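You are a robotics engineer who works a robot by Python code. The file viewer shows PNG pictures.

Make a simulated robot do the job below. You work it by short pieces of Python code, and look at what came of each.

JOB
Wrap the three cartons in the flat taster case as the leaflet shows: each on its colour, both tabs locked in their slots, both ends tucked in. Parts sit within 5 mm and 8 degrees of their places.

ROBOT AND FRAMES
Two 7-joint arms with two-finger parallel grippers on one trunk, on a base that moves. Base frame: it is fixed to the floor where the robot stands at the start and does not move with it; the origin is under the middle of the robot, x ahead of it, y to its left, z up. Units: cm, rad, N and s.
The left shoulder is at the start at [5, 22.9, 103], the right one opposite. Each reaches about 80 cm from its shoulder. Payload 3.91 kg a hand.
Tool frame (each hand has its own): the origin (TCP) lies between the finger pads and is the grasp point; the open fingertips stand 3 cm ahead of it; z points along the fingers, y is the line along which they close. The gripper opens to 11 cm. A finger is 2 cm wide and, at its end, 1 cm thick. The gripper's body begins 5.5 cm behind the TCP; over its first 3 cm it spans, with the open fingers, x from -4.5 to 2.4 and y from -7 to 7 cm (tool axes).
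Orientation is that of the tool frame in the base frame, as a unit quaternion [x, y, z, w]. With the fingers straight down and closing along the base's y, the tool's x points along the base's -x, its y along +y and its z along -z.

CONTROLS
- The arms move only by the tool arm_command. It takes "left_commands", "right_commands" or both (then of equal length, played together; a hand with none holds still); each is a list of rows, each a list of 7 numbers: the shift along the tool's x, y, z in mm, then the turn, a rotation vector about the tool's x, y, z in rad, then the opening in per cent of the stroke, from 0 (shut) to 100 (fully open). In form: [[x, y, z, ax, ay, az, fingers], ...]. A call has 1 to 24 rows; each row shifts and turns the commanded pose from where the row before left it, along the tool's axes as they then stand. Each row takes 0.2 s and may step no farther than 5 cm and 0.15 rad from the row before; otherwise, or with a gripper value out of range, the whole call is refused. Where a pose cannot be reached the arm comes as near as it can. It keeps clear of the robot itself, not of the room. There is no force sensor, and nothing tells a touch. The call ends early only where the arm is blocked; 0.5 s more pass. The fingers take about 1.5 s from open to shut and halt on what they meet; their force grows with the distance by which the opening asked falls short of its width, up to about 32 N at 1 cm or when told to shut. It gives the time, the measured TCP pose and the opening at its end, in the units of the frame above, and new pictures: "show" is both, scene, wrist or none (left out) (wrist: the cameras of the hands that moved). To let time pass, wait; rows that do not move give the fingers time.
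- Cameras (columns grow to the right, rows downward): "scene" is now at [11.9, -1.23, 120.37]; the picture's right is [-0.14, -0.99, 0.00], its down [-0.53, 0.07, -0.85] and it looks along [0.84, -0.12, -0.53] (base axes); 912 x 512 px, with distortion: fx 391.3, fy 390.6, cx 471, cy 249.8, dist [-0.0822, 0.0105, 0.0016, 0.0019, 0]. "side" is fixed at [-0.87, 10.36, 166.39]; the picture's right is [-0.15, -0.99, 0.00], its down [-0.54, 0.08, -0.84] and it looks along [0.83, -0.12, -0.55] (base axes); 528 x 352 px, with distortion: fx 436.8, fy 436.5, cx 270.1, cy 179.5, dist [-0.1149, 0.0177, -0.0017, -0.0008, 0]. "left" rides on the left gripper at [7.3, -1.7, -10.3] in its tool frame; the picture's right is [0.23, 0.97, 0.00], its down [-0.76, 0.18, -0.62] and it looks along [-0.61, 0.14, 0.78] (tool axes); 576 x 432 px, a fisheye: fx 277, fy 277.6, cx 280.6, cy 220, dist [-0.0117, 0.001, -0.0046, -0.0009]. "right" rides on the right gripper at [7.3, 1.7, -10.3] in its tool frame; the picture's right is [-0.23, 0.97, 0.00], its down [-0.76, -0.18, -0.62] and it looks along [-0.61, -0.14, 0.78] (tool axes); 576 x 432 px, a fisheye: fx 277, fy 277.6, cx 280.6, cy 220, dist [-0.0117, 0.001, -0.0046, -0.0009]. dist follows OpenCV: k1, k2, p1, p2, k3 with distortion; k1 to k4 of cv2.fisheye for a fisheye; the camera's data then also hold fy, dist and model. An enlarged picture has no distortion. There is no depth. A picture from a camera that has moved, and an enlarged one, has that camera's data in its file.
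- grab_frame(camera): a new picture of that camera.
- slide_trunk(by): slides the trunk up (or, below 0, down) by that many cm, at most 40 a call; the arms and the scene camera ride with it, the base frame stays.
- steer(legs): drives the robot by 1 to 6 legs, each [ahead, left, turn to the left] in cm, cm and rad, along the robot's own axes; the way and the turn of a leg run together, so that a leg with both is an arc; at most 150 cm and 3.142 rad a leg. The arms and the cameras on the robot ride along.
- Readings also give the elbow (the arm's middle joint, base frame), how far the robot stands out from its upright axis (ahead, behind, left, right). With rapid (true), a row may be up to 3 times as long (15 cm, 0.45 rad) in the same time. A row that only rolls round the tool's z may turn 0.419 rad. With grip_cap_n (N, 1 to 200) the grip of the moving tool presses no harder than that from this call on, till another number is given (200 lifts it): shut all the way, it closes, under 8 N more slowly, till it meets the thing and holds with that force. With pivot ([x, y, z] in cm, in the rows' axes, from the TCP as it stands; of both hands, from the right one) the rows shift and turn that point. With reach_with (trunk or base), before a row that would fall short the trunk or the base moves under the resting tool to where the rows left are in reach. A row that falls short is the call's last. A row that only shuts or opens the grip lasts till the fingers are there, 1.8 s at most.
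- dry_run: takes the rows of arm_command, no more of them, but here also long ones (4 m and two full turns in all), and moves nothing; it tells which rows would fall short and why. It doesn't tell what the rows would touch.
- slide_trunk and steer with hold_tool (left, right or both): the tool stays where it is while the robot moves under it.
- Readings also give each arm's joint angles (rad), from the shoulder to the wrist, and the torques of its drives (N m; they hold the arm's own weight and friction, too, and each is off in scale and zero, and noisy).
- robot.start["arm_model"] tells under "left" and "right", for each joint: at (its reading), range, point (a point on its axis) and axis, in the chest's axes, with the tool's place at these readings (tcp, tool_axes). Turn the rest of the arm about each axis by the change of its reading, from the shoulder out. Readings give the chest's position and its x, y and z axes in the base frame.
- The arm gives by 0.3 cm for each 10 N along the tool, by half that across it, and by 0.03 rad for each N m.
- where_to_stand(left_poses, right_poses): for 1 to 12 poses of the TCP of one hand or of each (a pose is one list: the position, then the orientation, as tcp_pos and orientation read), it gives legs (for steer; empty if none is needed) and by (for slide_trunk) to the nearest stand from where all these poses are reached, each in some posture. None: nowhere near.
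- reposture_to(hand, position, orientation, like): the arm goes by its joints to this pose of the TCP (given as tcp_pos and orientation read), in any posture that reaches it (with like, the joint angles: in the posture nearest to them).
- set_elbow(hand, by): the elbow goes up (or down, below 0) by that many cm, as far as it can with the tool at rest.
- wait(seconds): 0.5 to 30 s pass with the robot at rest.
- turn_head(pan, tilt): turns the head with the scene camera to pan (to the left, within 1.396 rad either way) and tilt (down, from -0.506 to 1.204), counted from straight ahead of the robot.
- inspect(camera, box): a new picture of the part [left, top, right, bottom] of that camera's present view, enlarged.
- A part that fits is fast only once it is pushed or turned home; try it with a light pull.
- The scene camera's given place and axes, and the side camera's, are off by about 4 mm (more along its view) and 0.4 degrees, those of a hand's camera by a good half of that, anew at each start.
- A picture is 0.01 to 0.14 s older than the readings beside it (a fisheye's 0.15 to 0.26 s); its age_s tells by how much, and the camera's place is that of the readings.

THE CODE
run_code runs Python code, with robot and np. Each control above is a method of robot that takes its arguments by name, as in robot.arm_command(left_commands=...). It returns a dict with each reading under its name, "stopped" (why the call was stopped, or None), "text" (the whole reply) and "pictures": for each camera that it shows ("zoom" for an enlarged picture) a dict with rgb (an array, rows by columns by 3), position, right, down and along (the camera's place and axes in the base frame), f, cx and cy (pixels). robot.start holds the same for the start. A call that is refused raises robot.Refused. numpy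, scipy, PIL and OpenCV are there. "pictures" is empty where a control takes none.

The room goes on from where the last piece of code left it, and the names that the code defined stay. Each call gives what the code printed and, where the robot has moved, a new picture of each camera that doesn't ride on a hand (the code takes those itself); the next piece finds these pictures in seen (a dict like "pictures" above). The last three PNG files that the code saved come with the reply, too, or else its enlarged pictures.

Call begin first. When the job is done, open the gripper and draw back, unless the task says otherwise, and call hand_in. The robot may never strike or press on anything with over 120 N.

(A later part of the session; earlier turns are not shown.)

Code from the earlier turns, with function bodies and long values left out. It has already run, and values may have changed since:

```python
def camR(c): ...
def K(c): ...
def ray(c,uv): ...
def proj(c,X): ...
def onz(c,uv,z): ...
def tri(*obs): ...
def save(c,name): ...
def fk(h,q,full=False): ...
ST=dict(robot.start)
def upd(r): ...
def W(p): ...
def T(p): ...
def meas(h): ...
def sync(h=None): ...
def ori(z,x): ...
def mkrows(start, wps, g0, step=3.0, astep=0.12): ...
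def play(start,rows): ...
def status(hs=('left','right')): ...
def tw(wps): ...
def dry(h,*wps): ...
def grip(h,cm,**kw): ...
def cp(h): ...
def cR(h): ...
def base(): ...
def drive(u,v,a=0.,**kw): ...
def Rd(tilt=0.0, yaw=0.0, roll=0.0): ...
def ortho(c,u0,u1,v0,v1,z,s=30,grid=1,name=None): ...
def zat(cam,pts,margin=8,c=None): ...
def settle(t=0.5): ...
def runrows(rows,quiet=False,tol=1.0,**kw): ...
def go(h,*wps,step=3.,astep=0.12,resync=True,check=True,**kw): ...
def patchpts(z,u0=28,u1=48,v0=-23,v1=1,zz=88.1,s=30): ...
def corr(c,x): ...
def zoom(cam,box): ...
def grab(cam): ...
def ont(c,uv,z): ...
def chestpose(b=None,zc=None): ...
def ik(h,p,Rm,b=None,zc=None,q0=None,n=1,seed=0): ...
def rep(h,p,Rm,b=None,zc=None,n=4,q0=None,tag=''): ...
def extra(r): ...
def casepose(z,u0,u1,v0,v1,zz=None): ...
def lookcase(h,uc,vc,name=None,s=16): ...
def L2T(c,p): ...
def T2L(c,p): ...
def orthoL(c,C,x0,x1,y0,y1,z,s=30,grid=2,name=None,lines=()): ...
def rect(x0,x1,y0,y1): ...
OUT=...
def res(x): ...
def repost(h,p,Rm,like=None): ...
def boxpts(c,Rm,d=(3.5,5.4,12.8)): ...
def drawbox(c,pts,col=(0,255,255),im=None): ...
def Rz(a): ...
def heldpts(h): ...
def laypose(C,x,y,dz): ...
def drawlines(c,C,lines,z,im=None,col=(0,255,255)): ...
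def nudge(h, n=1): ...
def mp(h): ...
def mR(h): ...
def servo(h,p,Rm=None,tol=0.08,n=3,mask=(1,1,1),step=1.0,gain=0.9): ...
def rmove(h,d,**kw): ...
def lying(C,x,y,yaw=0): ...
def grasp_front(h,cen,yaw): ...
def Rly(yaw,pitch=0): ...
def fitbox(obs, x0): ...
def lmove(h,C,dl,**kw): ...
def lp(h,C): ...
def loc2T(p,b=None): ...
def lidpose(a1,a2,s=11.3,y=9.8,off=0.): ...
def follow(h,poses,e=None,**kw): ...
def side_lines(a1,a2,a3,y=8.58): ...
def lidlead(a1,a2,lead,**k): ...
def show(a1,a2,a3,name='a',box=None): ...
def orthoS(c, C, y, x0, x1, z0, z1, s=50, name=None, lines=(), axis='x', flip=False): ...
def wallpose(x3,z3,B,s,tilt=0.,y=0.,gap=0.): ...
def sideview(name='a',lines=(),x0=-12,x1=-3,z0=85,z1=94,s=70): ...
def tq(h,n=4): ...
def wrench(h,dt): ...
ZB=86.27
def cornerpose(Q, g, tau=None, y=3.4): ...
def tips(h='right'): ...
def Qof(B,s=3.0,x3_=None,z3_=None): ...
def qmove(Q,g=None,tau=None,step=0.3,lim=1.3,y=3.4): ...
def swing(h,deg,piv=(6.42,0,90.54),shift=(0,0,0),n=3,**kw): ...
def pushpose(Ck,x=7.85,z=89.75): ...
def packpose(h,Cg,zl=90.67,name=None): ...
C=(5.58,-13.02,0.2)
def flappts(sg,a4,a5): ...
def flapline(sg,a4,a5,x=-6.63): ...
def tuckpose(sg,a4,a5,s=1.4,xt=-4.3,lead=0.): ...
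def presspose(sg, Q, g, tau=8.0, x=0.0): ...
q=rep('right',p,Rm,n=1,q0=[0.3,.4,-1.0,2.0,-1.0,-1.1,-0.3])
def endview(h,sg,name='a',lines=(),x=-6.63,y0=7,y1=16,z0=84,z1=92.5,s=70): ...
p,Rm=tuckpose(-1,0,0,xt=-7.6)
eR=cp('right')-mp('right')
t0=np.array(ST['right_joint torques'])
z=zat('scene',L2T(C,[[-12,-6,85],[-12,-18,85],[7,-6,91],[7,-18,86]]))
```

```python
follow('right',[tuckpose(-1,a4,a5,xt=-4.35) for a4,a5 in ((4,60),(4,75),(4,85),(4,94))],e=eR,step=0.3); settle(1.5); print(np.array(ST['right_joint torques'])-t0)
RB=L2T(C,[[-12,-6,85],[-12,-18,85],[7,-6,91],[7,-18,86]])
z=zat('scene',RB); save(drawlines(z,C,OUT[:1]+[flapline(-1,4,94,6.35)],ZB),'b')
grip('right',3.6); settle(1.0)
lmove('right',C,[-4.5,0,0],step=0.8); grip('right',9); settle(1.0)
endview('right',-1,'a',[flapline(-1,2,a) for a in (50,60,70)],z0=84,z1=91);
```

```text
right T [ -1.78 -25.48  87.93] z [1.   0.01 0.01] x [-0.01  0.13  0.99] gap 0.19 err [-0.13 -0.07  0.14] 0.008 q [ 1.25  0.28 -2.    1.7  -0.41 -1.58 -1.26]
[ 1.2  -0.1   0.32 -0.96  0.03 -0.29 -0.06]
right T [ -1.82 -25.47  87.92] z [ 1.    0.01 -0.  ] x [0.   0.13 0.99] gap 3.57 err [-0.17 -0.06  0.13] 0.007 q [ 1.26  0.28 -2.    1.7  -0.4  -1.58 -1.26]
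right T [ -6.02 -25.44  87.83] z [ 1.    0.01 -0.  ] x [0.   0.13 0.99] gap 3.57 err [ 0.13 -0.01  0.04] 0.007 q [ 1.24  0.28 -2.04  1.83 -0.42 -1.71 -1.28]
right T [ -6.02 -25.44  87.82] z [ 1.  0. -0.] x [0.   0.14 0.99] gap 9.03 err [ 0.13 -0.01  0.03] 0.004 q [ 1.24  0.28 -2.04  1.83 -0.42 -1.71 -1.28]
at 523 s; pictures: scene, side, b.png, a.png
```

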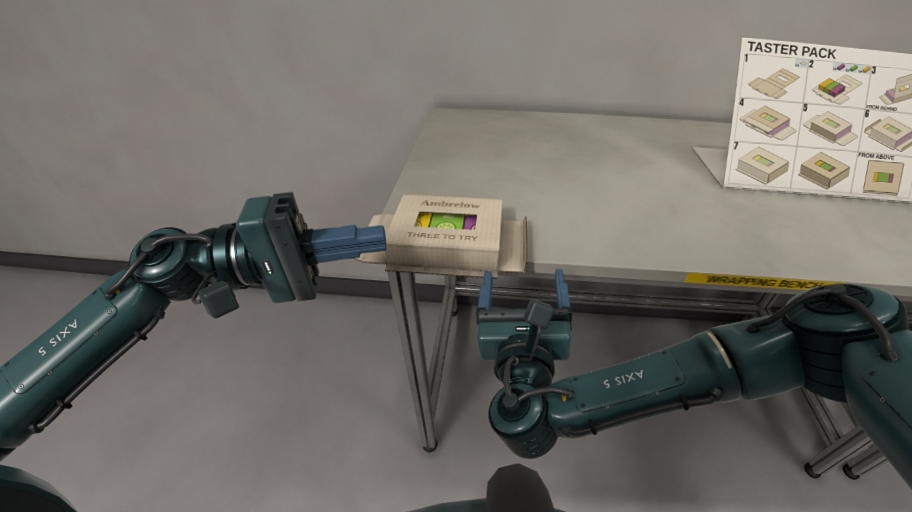

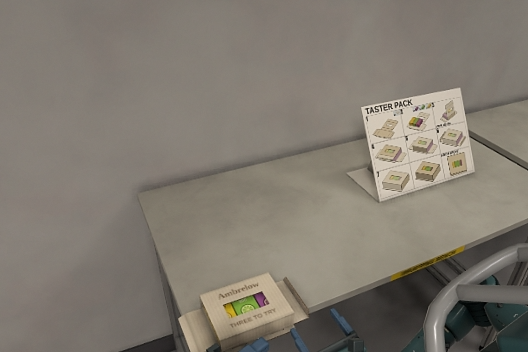

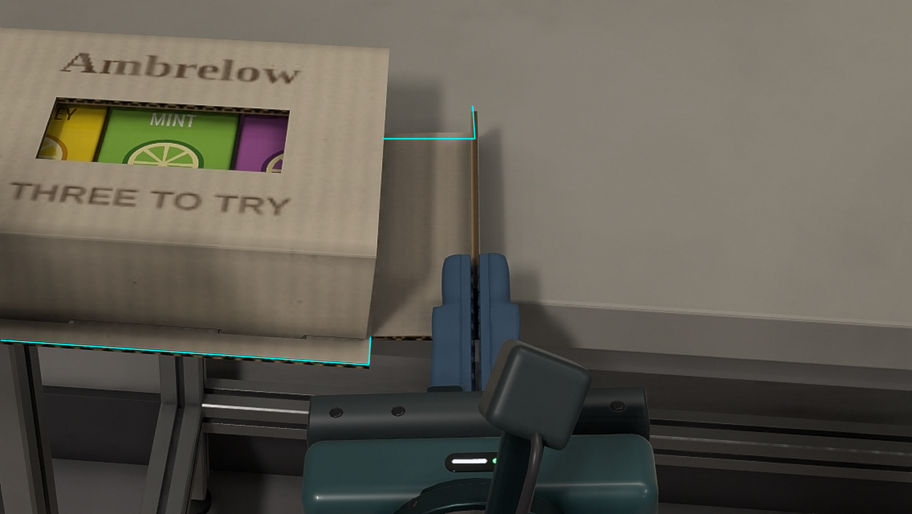

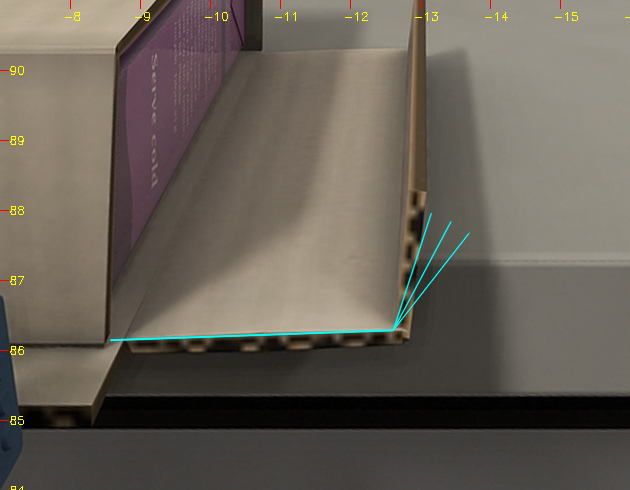

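```python
Y4,H4,LT=8.68,3.96,1.8
lmove('right',C,[-3,-4,14],step=2)
go('right',([-6,-36,104],Rd(60,0,150)),([-8,-40,106],Rd(20,0,90)),([-10,-40,106],Rd(5,0,10)))
drive(-56,-3,0); sync(); status()
p,Rm=tuckpose(1,0,0,xt=-15); p[2]+=6
q=rep('left',p,Rm,n=1,q0=[0.87,.45,-1.63,2.1,-0.73,-1.67,0.0])
```

```text
right T [ -9.2  -29.69 101.8 ] z [ 1.    0.01 -0.  ] x [0.   0.14 0.99] gap 9.03 err [-0.06 -0.25  0.01] 0.005 q [ 1.49  0.49 -1.87  2.27 -0.22 -1.81 -1.49]
Traceback (most recent call last):
  File "code100", line 4, in <module>
    go('right',([-6,-36,104],Rd(60,0,150)),([-8,-40,106],Rd(20,0,90)),([-10,-40,106],Rd(5,0,10)))
    ~~^^^^^^^^^^^^^^^^^^^^^^^^^^^^^^^^^^^^^^^^^^^^^^^^^^^^^^^^^^^^^^^^^^^^^^^^^^^^^^^^^^^^^^^^^^^
  File "code18", line 33, in go
    if 'every row is in reach' not in t: raise RuntimeError('dry: '+t)
                                         ^^^^^^^^^^^^^^^^^^^^^^^^^^^^^
RuntimeError: dry: right hand would fall short: row 2, 3 (row 2: joint 7 at its end (1 is at the shoulder); short by 1.8 cm and 0.471 rad; another posture of the arm reaches the last pose; with reach_with the robot looks for a place from which the rows are in reach)
at 525 s; pictures: scene, side
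```

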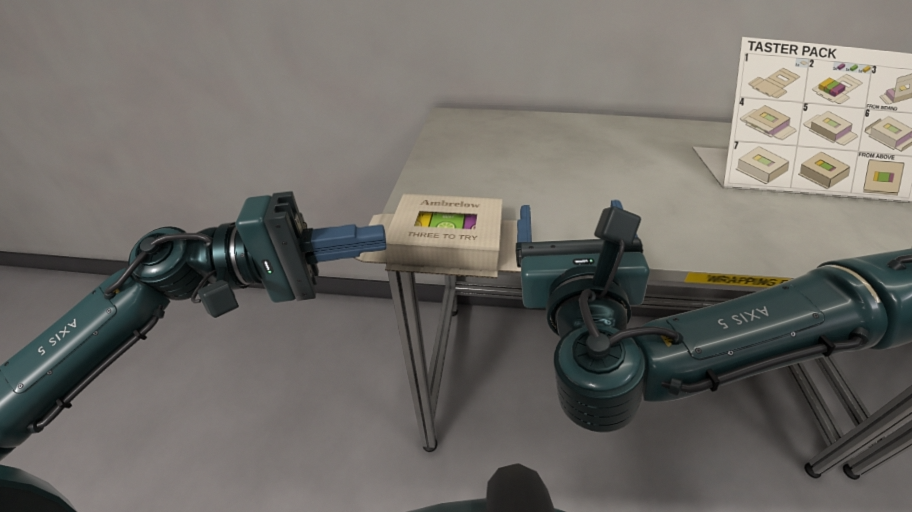

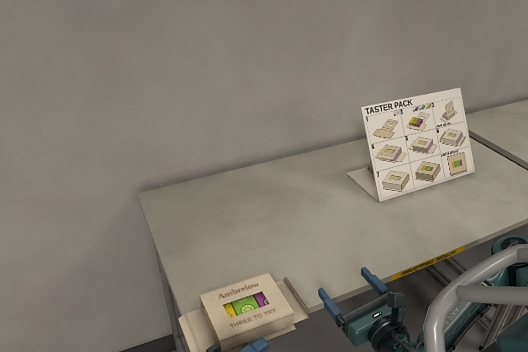

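```python
go('right',([-6,-36,104],Rd(60,0,-150)),([-8,-40,106],Rd(20,0,-90)),([-10,-40,106],Rd(5,0,-10)))
drive(-70,-22,0); drive(-70,-3,0); sync()
p,Rm=tuckpose(1,0,0,xt=-29); p[2]+=8
q=rep('left',p,Rm,n=1,q0=[0.87,.45,-1.63,2.1,-0.73,-1.67,0.0])
repost('left',p,Rm,q); go('left',(cp('left'),None,18))
drive(-56,-3,0); upd(robot.turn_head(pan=0.0,tilt=0.7)); sync(); status()
```

```text
right T [ -9.91 -39.83 106.  ] z [ 0.09  0.   -1.  ] x [-0.98 -0.17 -0.09] gap 9.03 err [0.09 0.17 0.  ] 0.005 q [ 1.76  0.72 -1.39  1.77  1.7  -1.8   0.9 ]
base [-69.01 -22.65   0.  ] chest [-69.09 -22.4  111.57]
base [-70.28  -3.38   0.01] chest [-70.15  -3.24 111.54]
 left err 0.00 mar 0.36 [ 0.2   0.23 -0.97  2.15 -1.01 -1.16 -0.53] elbow [-58.  25.  82.] wrist [-45.   1.  94.]
left T [-26.56   0.83  94.13] z [1. 0. 0.] x [-0.  1. -0.] gap 0.03 err [0. 0. 0.] 0.0 q [ 0.92  0.42 -1.64  2.15 -0.68 -1.74 -0.05]
left T [-26.55   0.83  94.14] z [1. 0. 0.] x [-0.  1. -0.] gap 1.99 err [ 0.01 -0.    0.01] 0.0 q [ 0.92  0.42 -1.64  2.15 -0.68 -1.74 -0.05]
base [-56.03  -3.02  -0.  ] chest [-56.04  -2.96 111.63]
left T [-12.32   0.79  94.1 ] z [ 1. -0. -0.] x [ 0.  1. -0.] gap 1.99 err [0. 0. 0.] 0.0 q [ 0.92  0.42 -1.64  2.15 -0.68 -1.74 -0.05]
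right T [-10.31 -20.35 105.98] z [ 0.09  0.   -1.  ] x [-0.98 -0.17 -0.09] gap 9.03 err [0. 0. 0.] 0.0 q [ 1.76  0.72 -1.39  1.77  1.7  -1.8   0.9 ]
at 543 s; pictures: scene, side
```

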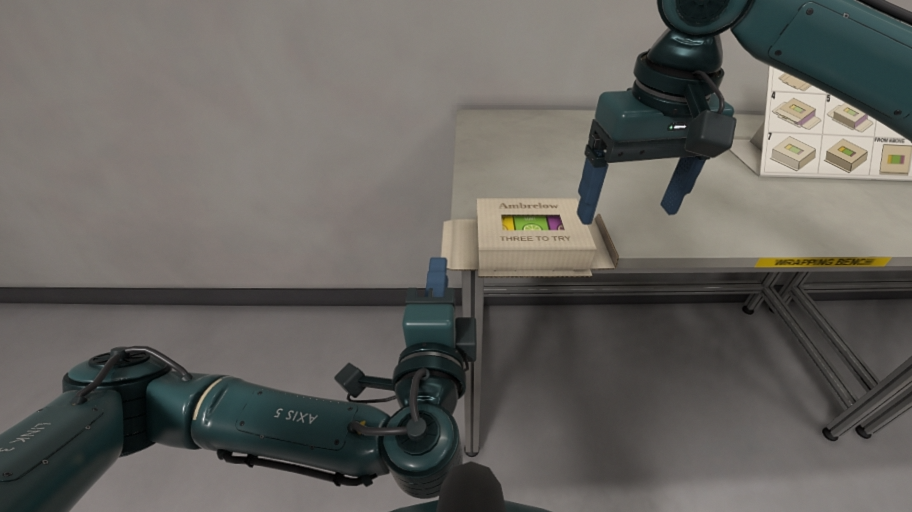

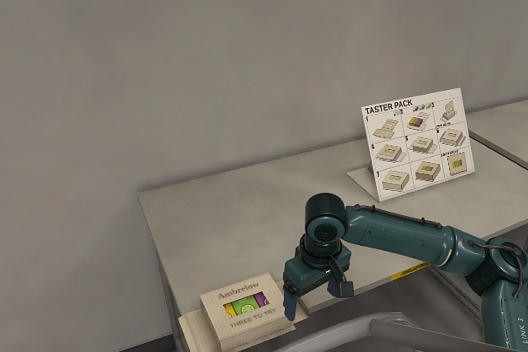

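```python
p,Rm=tuckpose(1,0,0,xt=-12); go('left',(p,Rm),step=2)
p,Rm=tuckpose(1,0,0,xt=-7.6); go('left',(p,Rm),step=1.5); servo('left',p,Rm,tol=0.1,n=2); settle()
LB=L2T(C,[[-12,6,85],[-12,18,85],[7,6,91],[7,18,86]])
z=zat('scene',LB); save(drawlines(z,C,OUT[:1]+OUT[4:5]+[[(-6.63,12.64),(6.35,12.64)]],ZB),'b')
endview('left',1,'a',[flapline(1,0,0)],z0=83,z1=91); print(lp('left',C))
dry('left',*[tuckpose(1,a4,a5) for a4,a5 in ((0,0),(4,45),(4,92),(30,90),(52,88))]);
```

```text
left T [-9.36  1.15 86.18] z [ 1.    0.01 -0.  ] x [-0.01  1.   -0.  ] gap 1.99 err [0.11 0.18 0.04] 0.003 q [ 0.85  0.41 -1.7   1.89 -0.77 -1.6   0.15]
left T [-5.01  0.99 86.08] z [ 1.  0. -0.] x [-0.  1. -0.] gap 1.99 err [ 0.06  0.   -0.06] 0.002 q [ 0.89  0.39 -1.65  1.77 -0.72 -1.48  0.18]
left servo err [ 0.06  0.   -0.06]
[-10.55  14.03  86.08]
every row is in reach
at 546 s; pictures: scene, side, b.png, a.png
```

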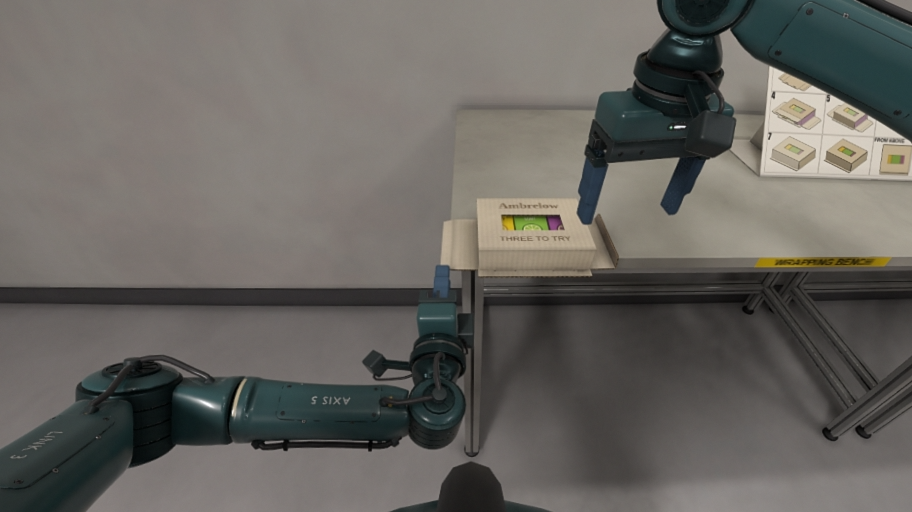

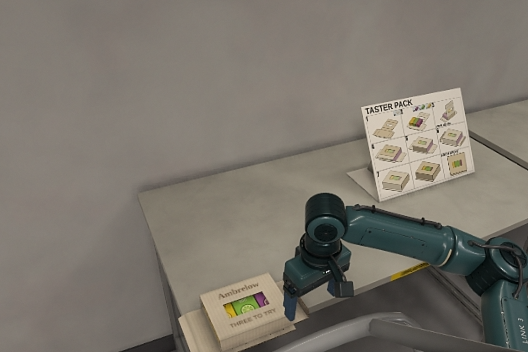

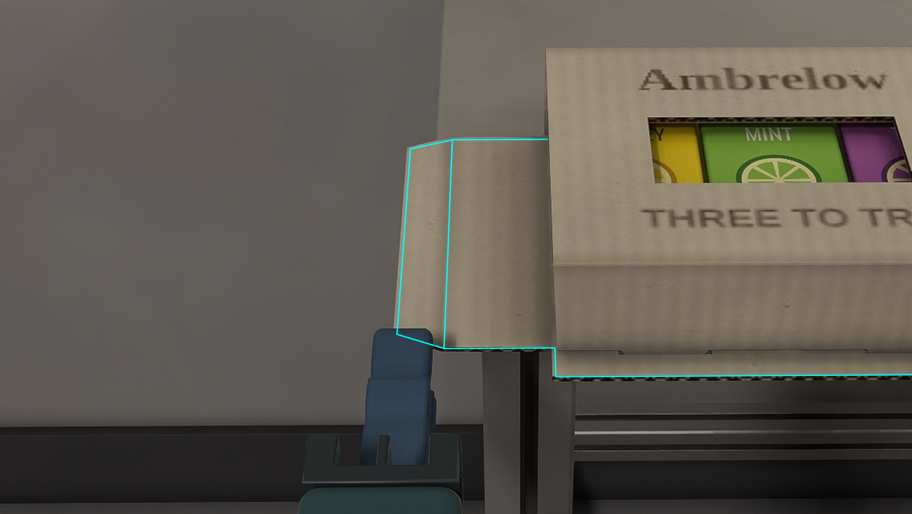

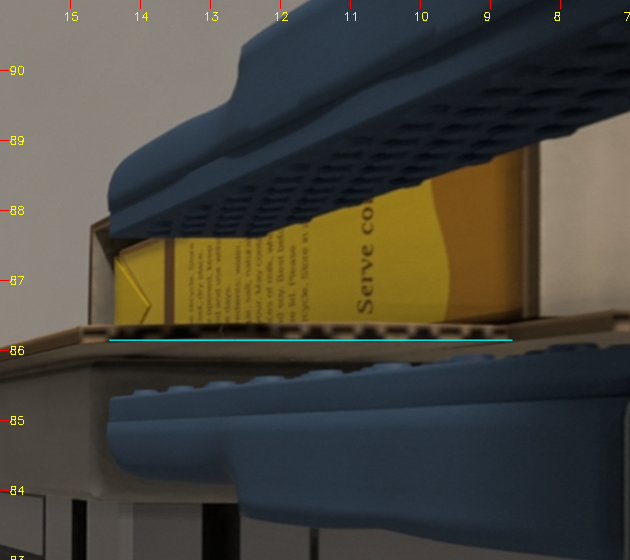

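```python
follow('left',[tuckpose(1,0,0,xt=-4.4)],step=0.6); servo('left',*tuckpose(1,0.5,0,xt=-4.35),tol=0.12,n=2); print(lp('left',C))
grip('left',0,grip_cap_n=30); settle(); print(lp('left',C)); assert ST['left_finger_gap']>0.1
eL=cp('left')-tuckpose(1,0,0,xt=-4.35)[0]
follow('left',[tuckpose(1,a4,a5,xt=-4.35) for a4,a5 in ((3,0),(4,15),(4,30),(4,45),(4,60),(4,75),(4,85),(4,93))],e=eL,step=0.3); settle(1.5)
z=zat('scene',L2T(C,[[-12,-16,85],[-12,18,85],[7,-16,91],[7,18,86]])); save(drawlines(z,C,OUT[:1]+[flapline(1,4,93,6.35)],ZB),'b')
```

```text
left T [-1.86  0.83 86.24] z [1. 0. 0.] x [-0.  1. -0.] gap 1.99 err [ 0.06 -0.18  0.04] 0.004 q [ 0.93  0.37 -1.63  1.68 -0.68 -1.41  0.21]
left servo err [ 0.11 -0.12  0.  ]
[-7.25 13.92 86.19]
left T [-1.7   0.88 86.2 ] z [ 1.  0. -0.] x [-0.    1.    0.01] gap 0.17 err [ 0.1  -0.18  0.08] 0.003 q [ 0.93  0.37 -1.64  1.68 -0.68 -1.41  0.2 ]
[-7.23 13.92 86.19]
left T [-1.78 -0.4  87.79] z [1.   0.01 0.  ] x [-0.   -0.12  0.99] gap 0.17 err [0.02 0.12 0.  ] 0.005 q [ 1.28  0.25 -2.04  1.68 -0.36 -1.6  -1.22]
at 559 s; pictures: scene, side, b.png
```

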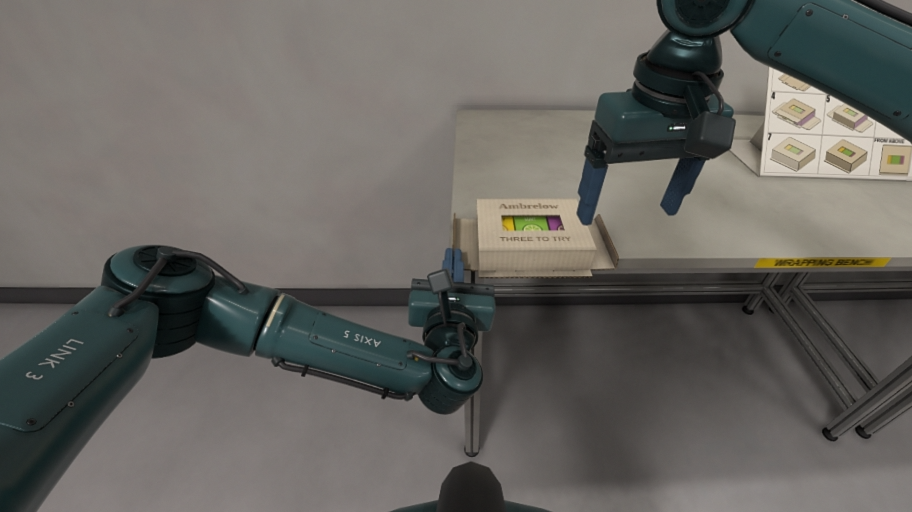

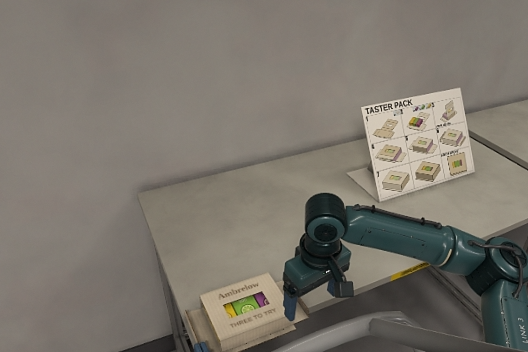

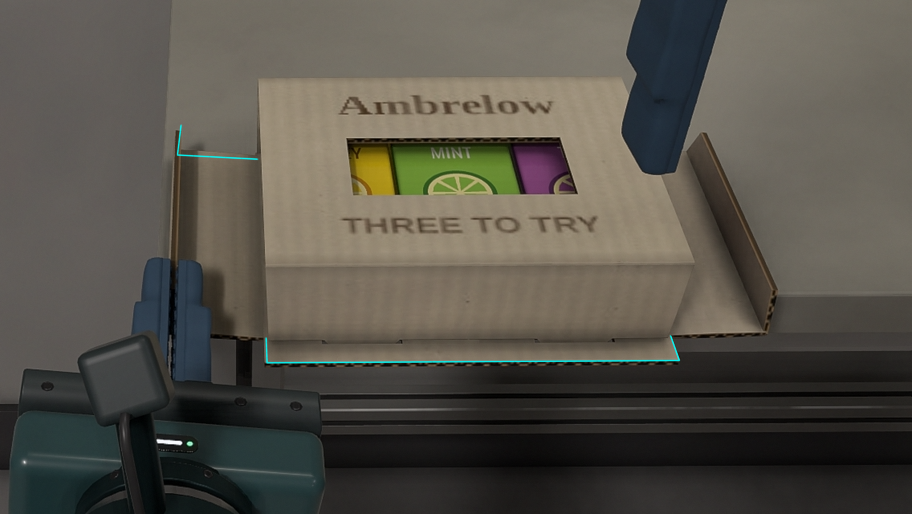

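```python
follow('left',[tuckpose(1,a4,93,xt=-4.35) for a4 in (12,21,30,39)],e=eL,step=0.3); settle(1.5)
z=zat('scene',LB); save(drawlines(z,C,OUT[:1]+[flapline(1,39,93,6.35)],ZB),'b')
follow('left',[tuckpose(1,32,86,xt=-4.35),tuckpose(1,26,80,xt=-4.35)],e=eL,step=0.3)
grip('left',1.4); settle(0.5); lmove('left',C,[-4.0,0,0],step=0.8); grip('left',9); settle(1.0)
zE=endview('left',1,'a',[flapline(1,25,80)],z0=85,z1=92,y1=14.5,s=85); print(T2L(C,T(zE['position'])))
```

```text
left T [-1.88 -2.12 89.71] z [ 1.    0.01 -0.  ] x [ 0.01 -0.67  0.74] gap 0.17 err [-0.08  0.05  0.06] 0.003 q [ 1.43  0.14 -2.16  1.69 -0.19 -1.65 -1.72]
left T [-1.88 -1.26 89.27] z [ 1.  0. -0.] x [ 0.   -0.28  0.96] gap 0.17 err [-0.09 -0.13  0.07] 0.002 q [ 1.33  0.23 -2.05  1.71 -0.32 -1.61 -1.37]
left T [-2.03 -1.14 89.33] z [ 1.  0. -0.] x [ 0.   -0.28  0.96] gap 1.37 err [-0.23 -0.01  0.13] 0.003 q [ 1.33  0.23 -2.05  1.71 -0.32 -1.62 -1.38]
left T [-5.85 -0.97 89.23] z [1.   0.01 0.  ] x [ 0.   -0.28  0.96] gap 1.37 err [-0.06  0.17  0.03] 0.005 q [ 1.32  0.23 -2.08  1.83 -0.33 -1.74 -1.39]
left T [-5.86 -0.98 89.22] z [1.   0.01 0.  ] x [ 0.   -0.28  0.96] gap 9.02 err [-0.06  0.16  0.02] 0.005 q [ 1.32  0.23 -2.08  1.83 -0.33 -1.74 -1.39]
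[-21.49  11.46  96.5 ]
at 570 s; pictures: scene, side, b.png, a.png
```

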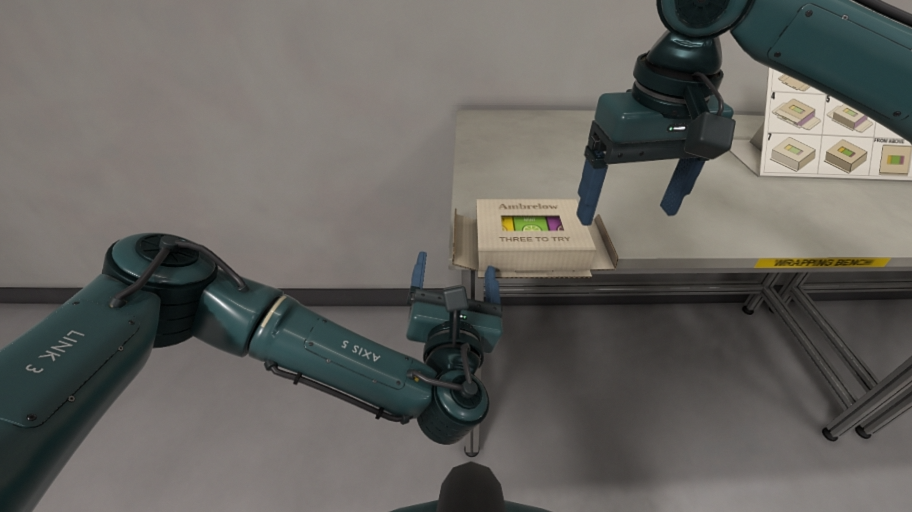

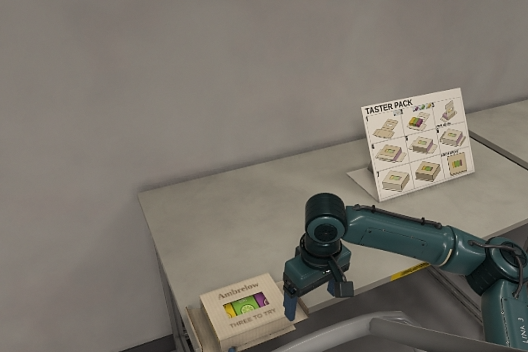

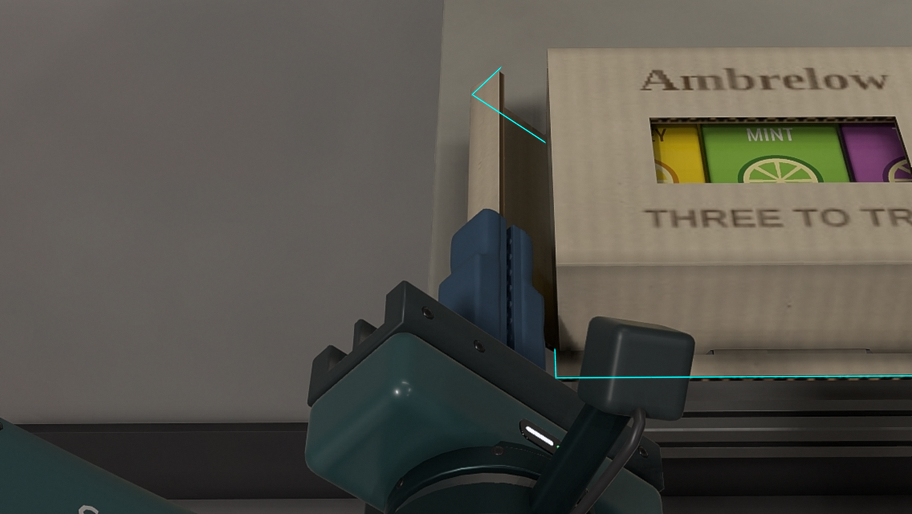

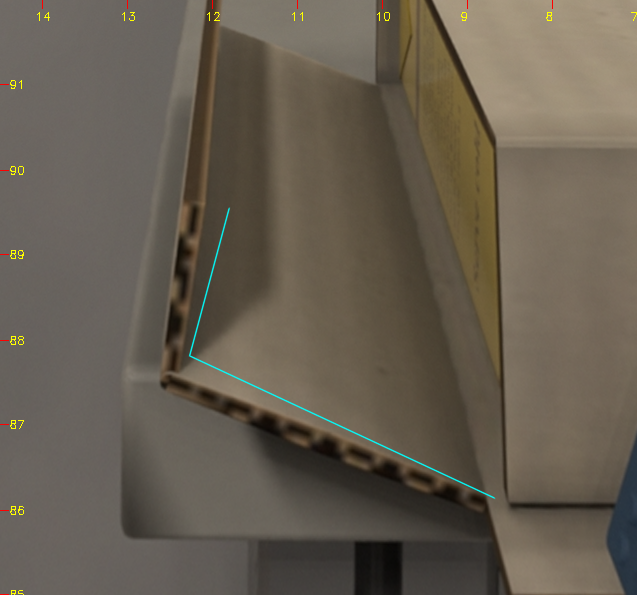

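```python
Y4,H4,LT=8.6,4.0,1.72
lmove('left',C,[-2,2,12],step=2)
go('left',([-6,4,104],Rd(60,0,150)),([-6,6,106],Rd(20,0,90)),([-6,4,106],Rd(5,0,10)))
drive(-48,-4,0); upd(robot.slide_trunk(by=-2)); upd(robot.turn_head(pan=-0.05,tilt=0.72)); sync()
Rb=Rd(0,C[2]+90,0)
go('right',(L2T(C,[0,-11,102]),Rb,73),(L2T(C,[0,-10.4,96]),None),step=2.5); servo('right',L2T(C,[0,-10.4,96]),Rb,tol=0.12,n=1)
follow('right',[(L2T(C,[0,-10.4,92.2]),Rb)],step=1); settle()
z=zat('scene',L2T(C,[[-9,-16,85],[-9,16,85],[7,-16,95],[7,16,95]])); save(drawlines(z,C,OUT[:1]+[np.c_[np.array(rect(-6.95,6.65,-8.57,8.57)),np.full(5,90.62)]],ZB),'b'); print(lp('right',C))
```

```text
left T [ -7.92   0.87 101.23] z [ 1.  0. -0.] x [ 0.   -0.28  0.96] gap 9.02 err [-0.12  0.02  0.03] 0.003 q [ 1.56  0.36 -1.92  2.16 -0.13 -1.83 -1.56]
left T [ -6.06   3.92 105.99] z [ 0.09  0.   -1.  ] x [-0.98  0.17 -0.08] gap 9.02 err [-0.06 -0.08 -0.01] 0.001 q [ 1.76  0.37 -1.41  1.46  1.65 -1.78  0.93]
base [-48.05  -3.88  -0.01] chest [-47.76  -3.91 111.49]
right T [  5.49 -23.53  96.02] z [-0.  0. -1.] x [ 0.01 -1.   -0.  ] gap 8.0 err [-0.12 -0.11  0.02] 0.004 q [ 1.58  0.62 -1.41  1.42  1.56 -1.74 -0.78]
right servo err [ 0.01  0.09 -0.17]
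right T [  5.67 -23.4   92.18] z [-0.  0. -1.] x [ 0.01 -1.   -0.  ] gap 8.0 err [-0.05  0.01 -0.17] 0.005 q [ 1.52  0.62 -1.45  1.42  1.52 -1.66 -0.79]
[  0.05 -10.38  92.16]
at 589 s; pictures: scene, side, b.png
```

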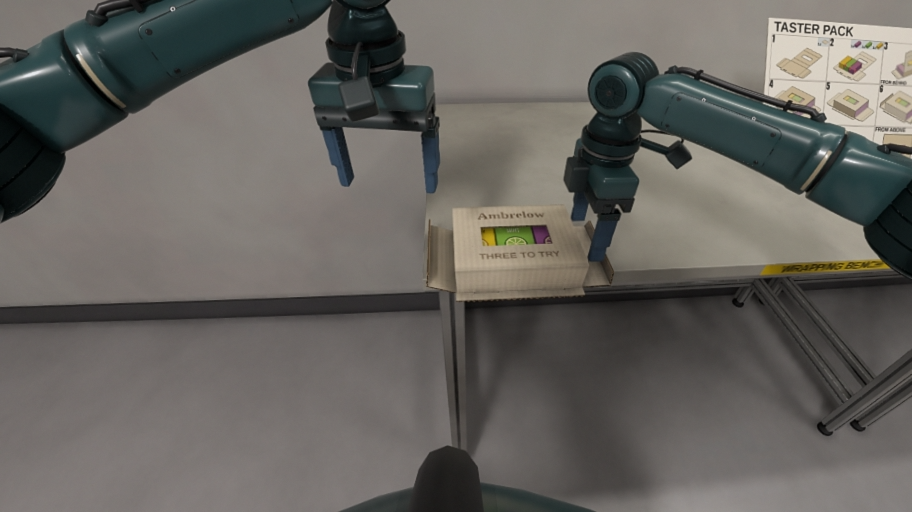

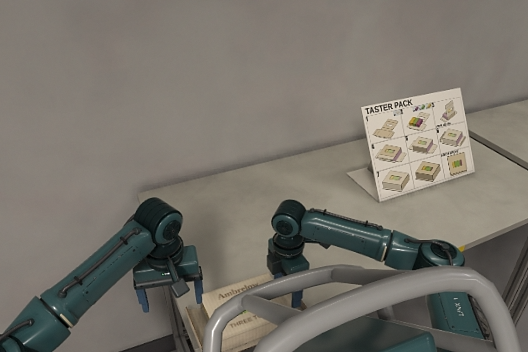

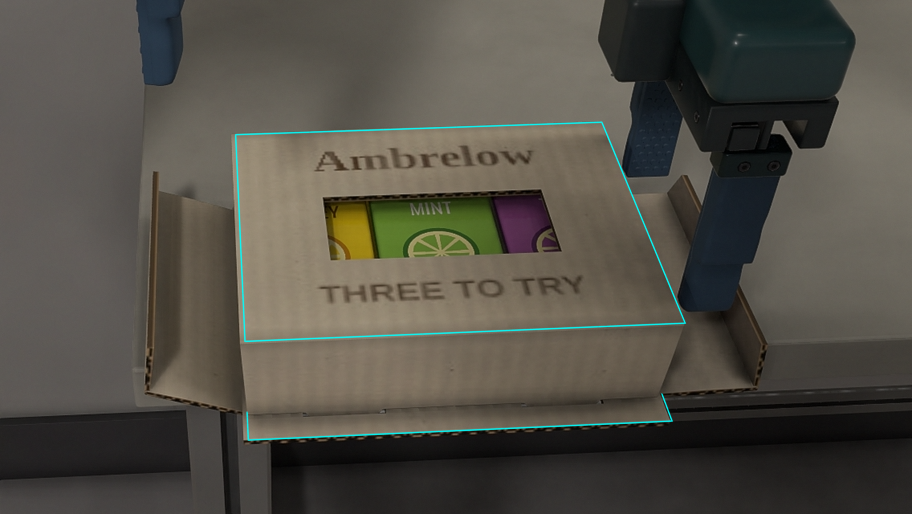

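```python
lmove('right',C,[0,0.82,0],step=0.2); print(lp('right',C))
p,Rm=presspose(1,(13.2,97),9,16); go('left',(p,Rm),step=2.5); servo('left',p,Rm,tol=0.12,n=1); settle()
zp=zat('left',L2T(C,[[-8,14,88],[-8,0,91],[7,14,88],[7,0,91]])); orthoL(zp,C,-8,8,0,15,90.6,s=45,name='a',grid=1,lines=[rect(-6.95,6.65,-8.57,8.57),rect(-2.47,1.67,-4.77,4.77)]); print(T2L(C,T(zp['position'])))
```

```text
right T [  5.62 -22.64  92.4 ] z [ 0.  0. -1.] x [ 0.01 -1.   -0.  ] gap 8.0 err [-0.09 -0.04  0.05] 0.004 q [ 1.52  0.61 -1.45  1.43  1.52 -1.66 -0.77]
[ 0.01 -9.62 92.4 ]
left T [  5.77  -3.12 101.15] z [ 0.   -0.27 -0.96] x [-1. -0. -0.] gap 9.02 err [0.23 0.2  0.03] 0.004 q [ 1.62  0.26 -1.33  1.23  1.69 -1.59  0.99]
left servo err [0.09 0.06 0.07]
[ -7.2   11.08 111.29]
at 592 s; pictures: scene, side, a.png
```

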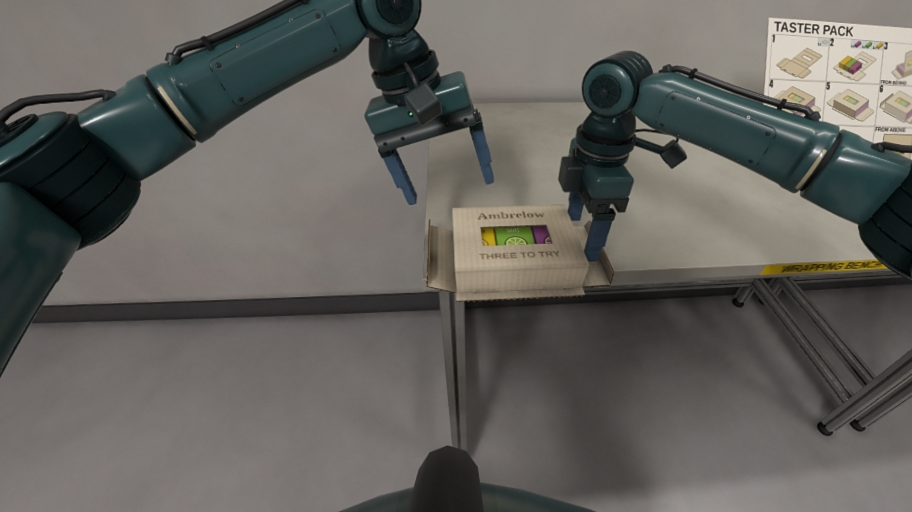

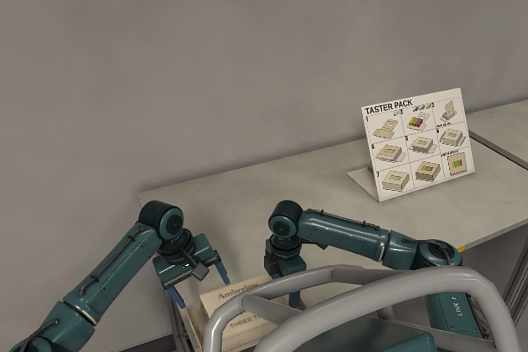

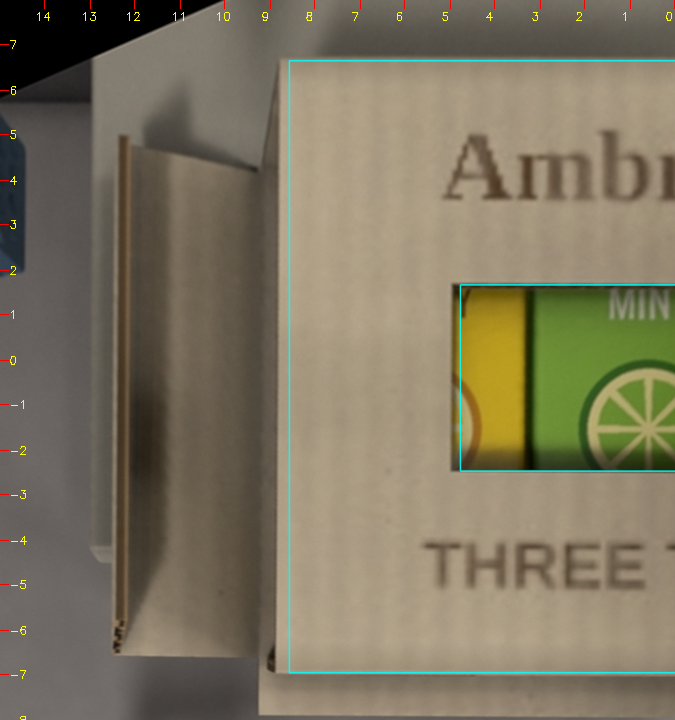

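```python
C=(5.58,-12.8,-0.05)
lmove('right',C,[0,0.2,0],step=0.1,quiet=True); print('backstop',lp('right',C))
def Qflap(sg,a4,a5,s=1.12):
    c4,c5,d=flappts(sg,a4,a5); B=np.radians(a4+a5); no=np.array([sg*np.sin(B),-np.cos(B)]); return c5+d*s+no*0.125
def ptips(h,sg):
    a,b=tips(h); return (a,b) if sg*a[1]>sg*b[1] else (b,a)
def pmove(h,sg,Q,tau,step=0.25,lim=1.3):
    p,Rm=presspose(sg,Q,ST[h+'_finger_gap'],tau); e=cp(h)-mp(h); assert np.linalg.norm(e)<lim,e
    Re=cR(h)@mR(h).T
    go(h,(p+e,Rm),resync=False,check=False,step=step,quiet=True,tol=1.6)
    o,i=ptips(h,sg); print('Q',o[1:],'aim',np.round(Q,2),'inner',i[1:],'lag',Rz(-C[2])@(cp(h)-mp(h)),'gap',ST[h+'_finger_gap'])
def endscene(sg,name='a',lines=(),y0=7,y1=13.5,z0=85.5,z1=92,s=95):
    ya,yb=sorted((sg*y0,sg*y1)); x=-6.63
    z=zat('scene',L2T(C,[[x,ya,z0],[x,yb,z0],[x,ya,z1],[x,yb,z1]]),margin=2)
    orthoS(z,C,x,ya,yb,z0,z1,s=s,name=name,lines=[np.array(l)[:,1:] for l in lines],axis='y',flip=True); return z
pmove('left',1,(13.2,88.75),16,step=1.0); pmove('left',1,Qflap(1,21,76)+[0.15,0],16)
for a4,a5,tau in ((24,85,15.5),(29,91,14.5),(36,94,13),(45,96,11)): pmove('left',1,Qflap(1,a4,a5),tau)
settle(); endscene(1,'a',[flapline(1,45,96)])
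zp=zat('left',L2T(C,[[-8,13,88],[-8,7,91],[3,13,88],[3,7,91]])); save(zp,'b'); print('backstop',lp('right',C))
```

```text
backstop [ 0.12 -9.64 92.37]
Q [13.13 88.45] aim [13.2  88.75] inner [ 4.45 90.91] lag [-0.27 -0.09  0.3 ] gap 9.02
Q [12.51 88.91] aim [12.47 88.7 ] inner [ 3.83 91.37] lag [-0.32 -0.11  0.1 ] gap 9.02
Q [12.04 88.76] aim [12.01 88.87] inner [ 3.32 91.15] lag [-0.31 -0.12  0.21] gap 9.04
Q [11.79 89.15] aim [11.65 89.11] inner [ 3.03 91.42] lag [-0.1  -0.26  0.17] gap 9.05
Q [11.28 89.56] aim [11.21 89.43] inner [ 2.45 91.54] lag [-0.12 -0.3   0.06] gap 9.05
Q [10.54 89.82] aim [10.64 89.77] inner [ 1.66 91.53] lag [-0.19 -0.2   0.01] gap 9.05
backstop [ 0.19 -9.68 92.36]
at 601 s; pictures: scene, side, a.png, b.png
```

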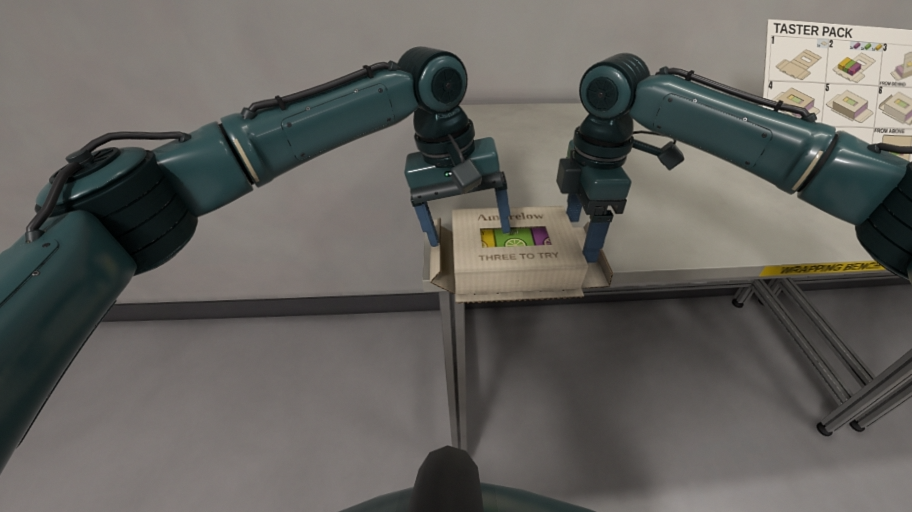

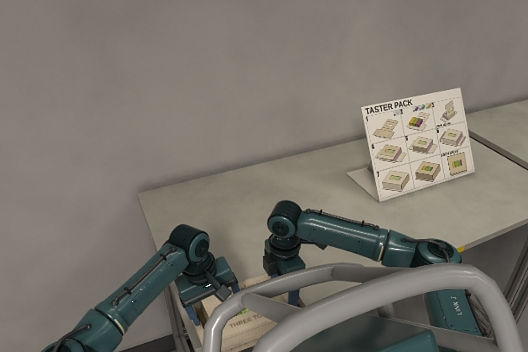

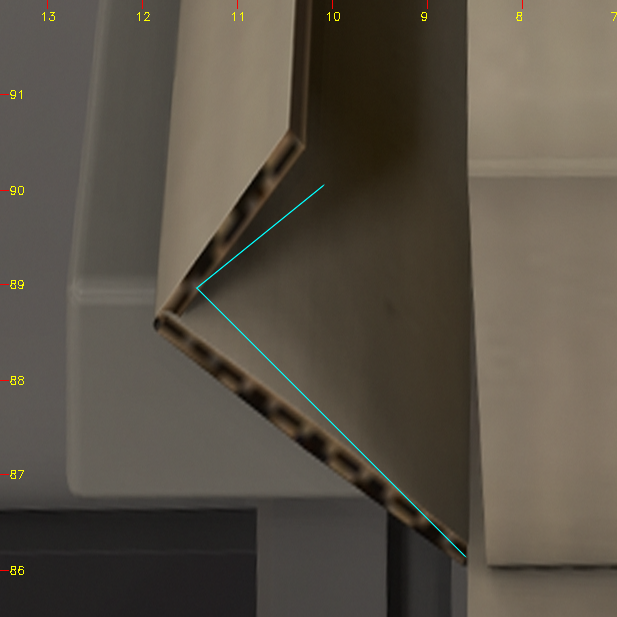

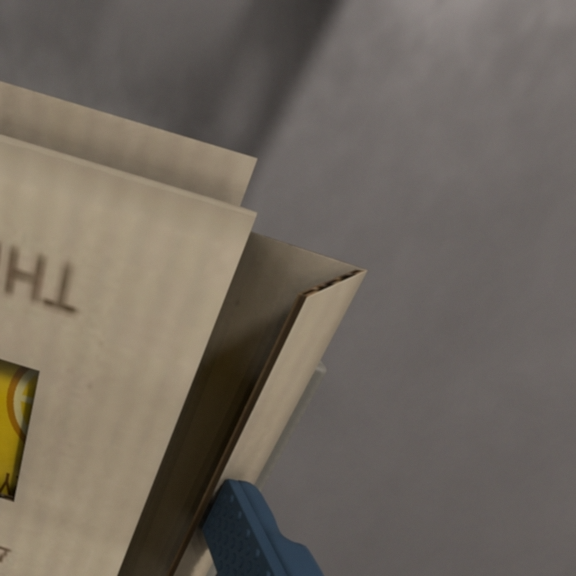

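```python
t1=np.array(ST['left_joint torques']); settle(3.0); endscene(1,'a',[flapline(1,37.8,103)])
zp=zat('left',L2T(C,[[-3,12,88.5],[-3,9,91],[2,12,88.5],[2,9,91]]),margin=2); save(zp,'b'); print(ptips('left',1),t1,ST['left_joint torques'])
```

```text
(array([ 0.08, 10.52, 89.81]), array([ 0.11,  1.63, 91.52])) [16.13 -0.02  6.52  1.27  0.31  0.81 -0.1 ] [16.04, -0.02, 6.52, 1.37, 0.35, 0.78, -0.09]
at 604 s; pictures: scene, side, a.png, b.png
```

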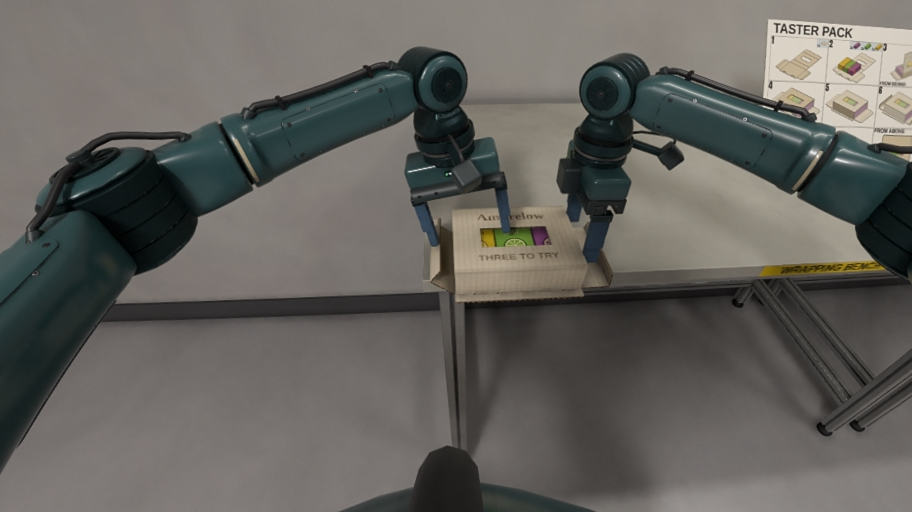

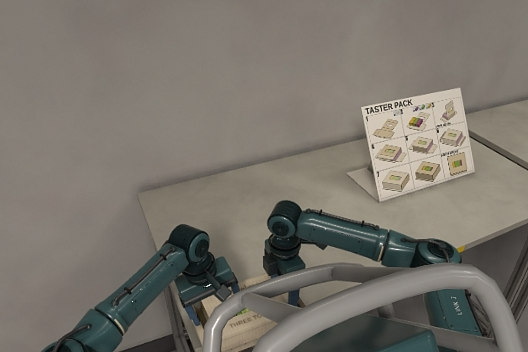

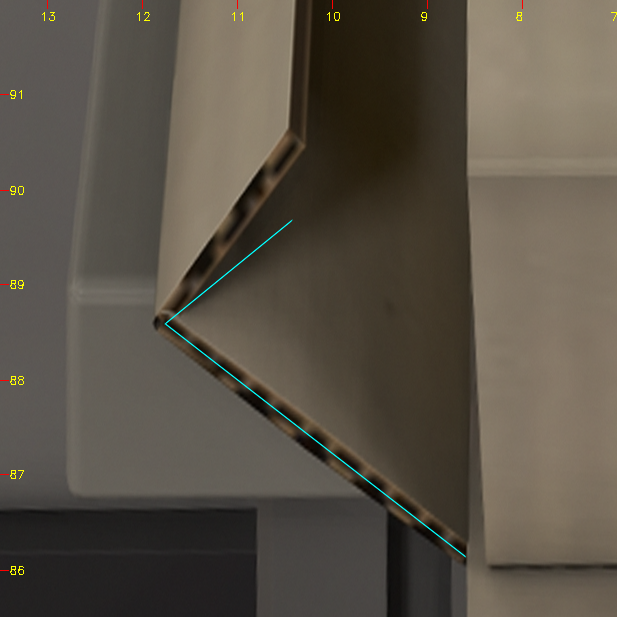

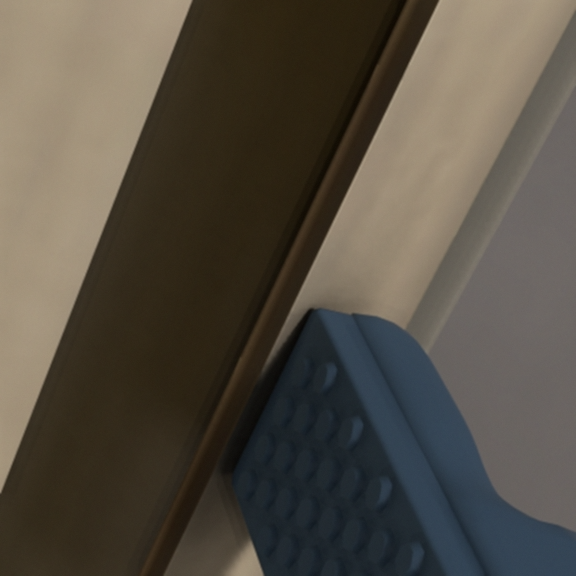

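```python
H4,LT=4.03,1.8
pmove('left',1,(11.4,89.7),14); pmove('left',1,(12.4,89.4),18); pmove('left',1,(13.2,89.2),22); settle(0.8)
print(ST['left_joint torques'],wrench('left',t1-np.array(ST['left_joint torques'])))
def flapfit(sg,z,c5px,tippx,ya=7,yb=13.5,z1=92,s=95): pass
def tipline(sg,a4,a5):
    l=flapline(sg,a4,a5); l[2,0]=-5.85; return l
def endscene(sg,name='a',lines=(),y0=7,y1=13.5,z0=85.5,z1=92,s=95,cam='scene'):
    ya,yb=sorted((sg*y0,sg*y1)); x=-6.63
    z=zat(cam,L2T(C,[[x,ya,z0],[x,yb,z0],[x,ya,z1],[x,yb,z1]]),margin=2); o=T2L(C,T(z['position']))
    ls=[]
    for l in lines:
        l=np.array(l); ls.append((o+(l-o)*((x-o[0])/(l[:,:1]-o[0])))[:,1:])
    orthoS(z,C,x,ya,yb,z0,z1,s=s,name=name,lines=ls,axis='y',flip=True); return z
endscene(1,'a',[tipline(1,21,86)]);
```

```text
Q [11.34 89.58] aim [11.4 89.7] inner [ 2.57 91.73] lag [-0.2  -0.11  0.16] gap 9.03
Q [12.31 89.55] aim [12.4 89.4] inner [ 3.72 92.3 ] lag [-0.17 -0.    0.03] gap 9.02
Q [13.41 88.96] aim [13.2 89.2] inner [ 5.05 92.34] lag [-0.33 -0.22  0.27] gap 9.02
[16.46, 0.79, 6.71, 1.49, 0.3, 0.23, -0.03] [ 1.95 -2.55 -1.59]
at 610 s; pictures: scene, side, a.png
```

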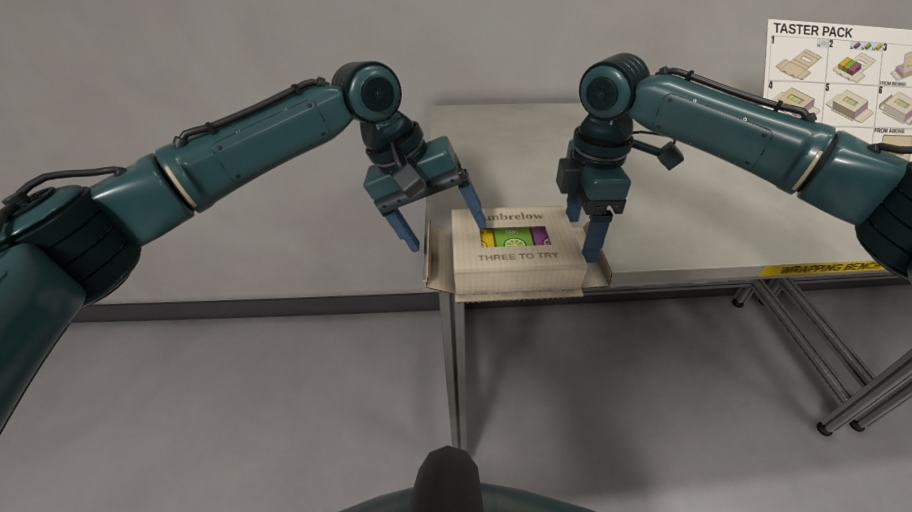

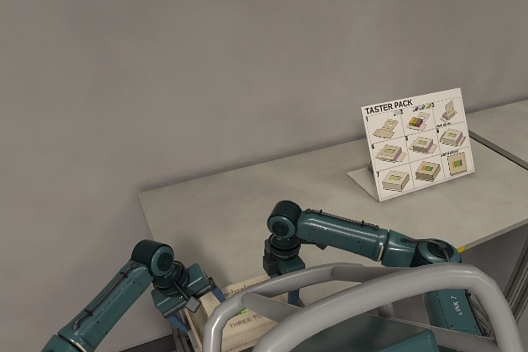

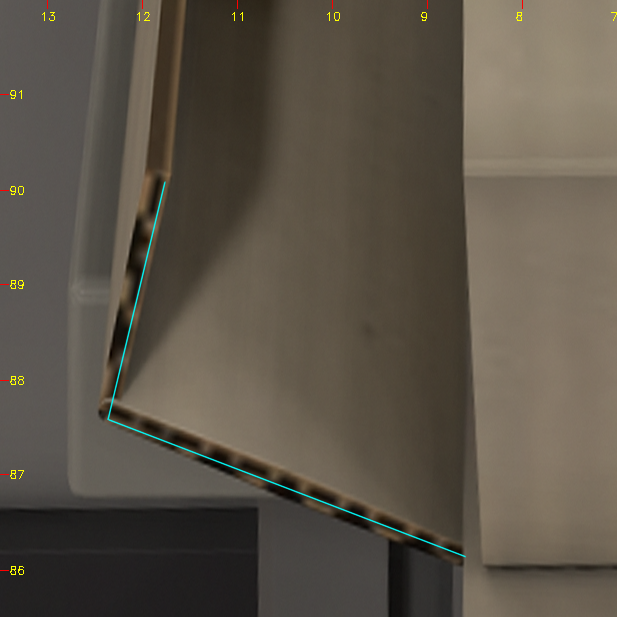

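```python
status()
```

```text
left T [ 5.75 -2.47 93.44] z [-0.   -0.37 -0.93] x [-1.  0.  0.] gap 9.02 err [ 0.33  0.19 -0.26] 0.004 q [ 1.44  0.35 -1.32  1.33  1.62 -1.42  0.95]
right T [  5.61 -22.52  92.31] z [-0.  0. -1.] x [ 0. -1. -0.] gap 8.0 err [-0.11 -0.12 -0.04] 0.003 q [ 1.52  0.6  -1.45  1.43  1.52 -1.66 -0.76]
at 610 s; pictures: none, as the robot has not moved
```

```python
z=endscene(1,'a',[tipline(1,22.5,82)],y1=15,z1=93)
save(grab('scene'),'b'); save(grab('left'),'c')
print(ptips('left',1), Qflap(1,22.5,82,0), Qflap(1,62,82,0))
```

```text
(array([ 0.16, 13.4 , 88.98]), array([ 0.14,  5.03, 92.34])) [12.44 87.71] [10.57 89.8 ]
at 610 s; pictures: a.png, b.png, c.png
```

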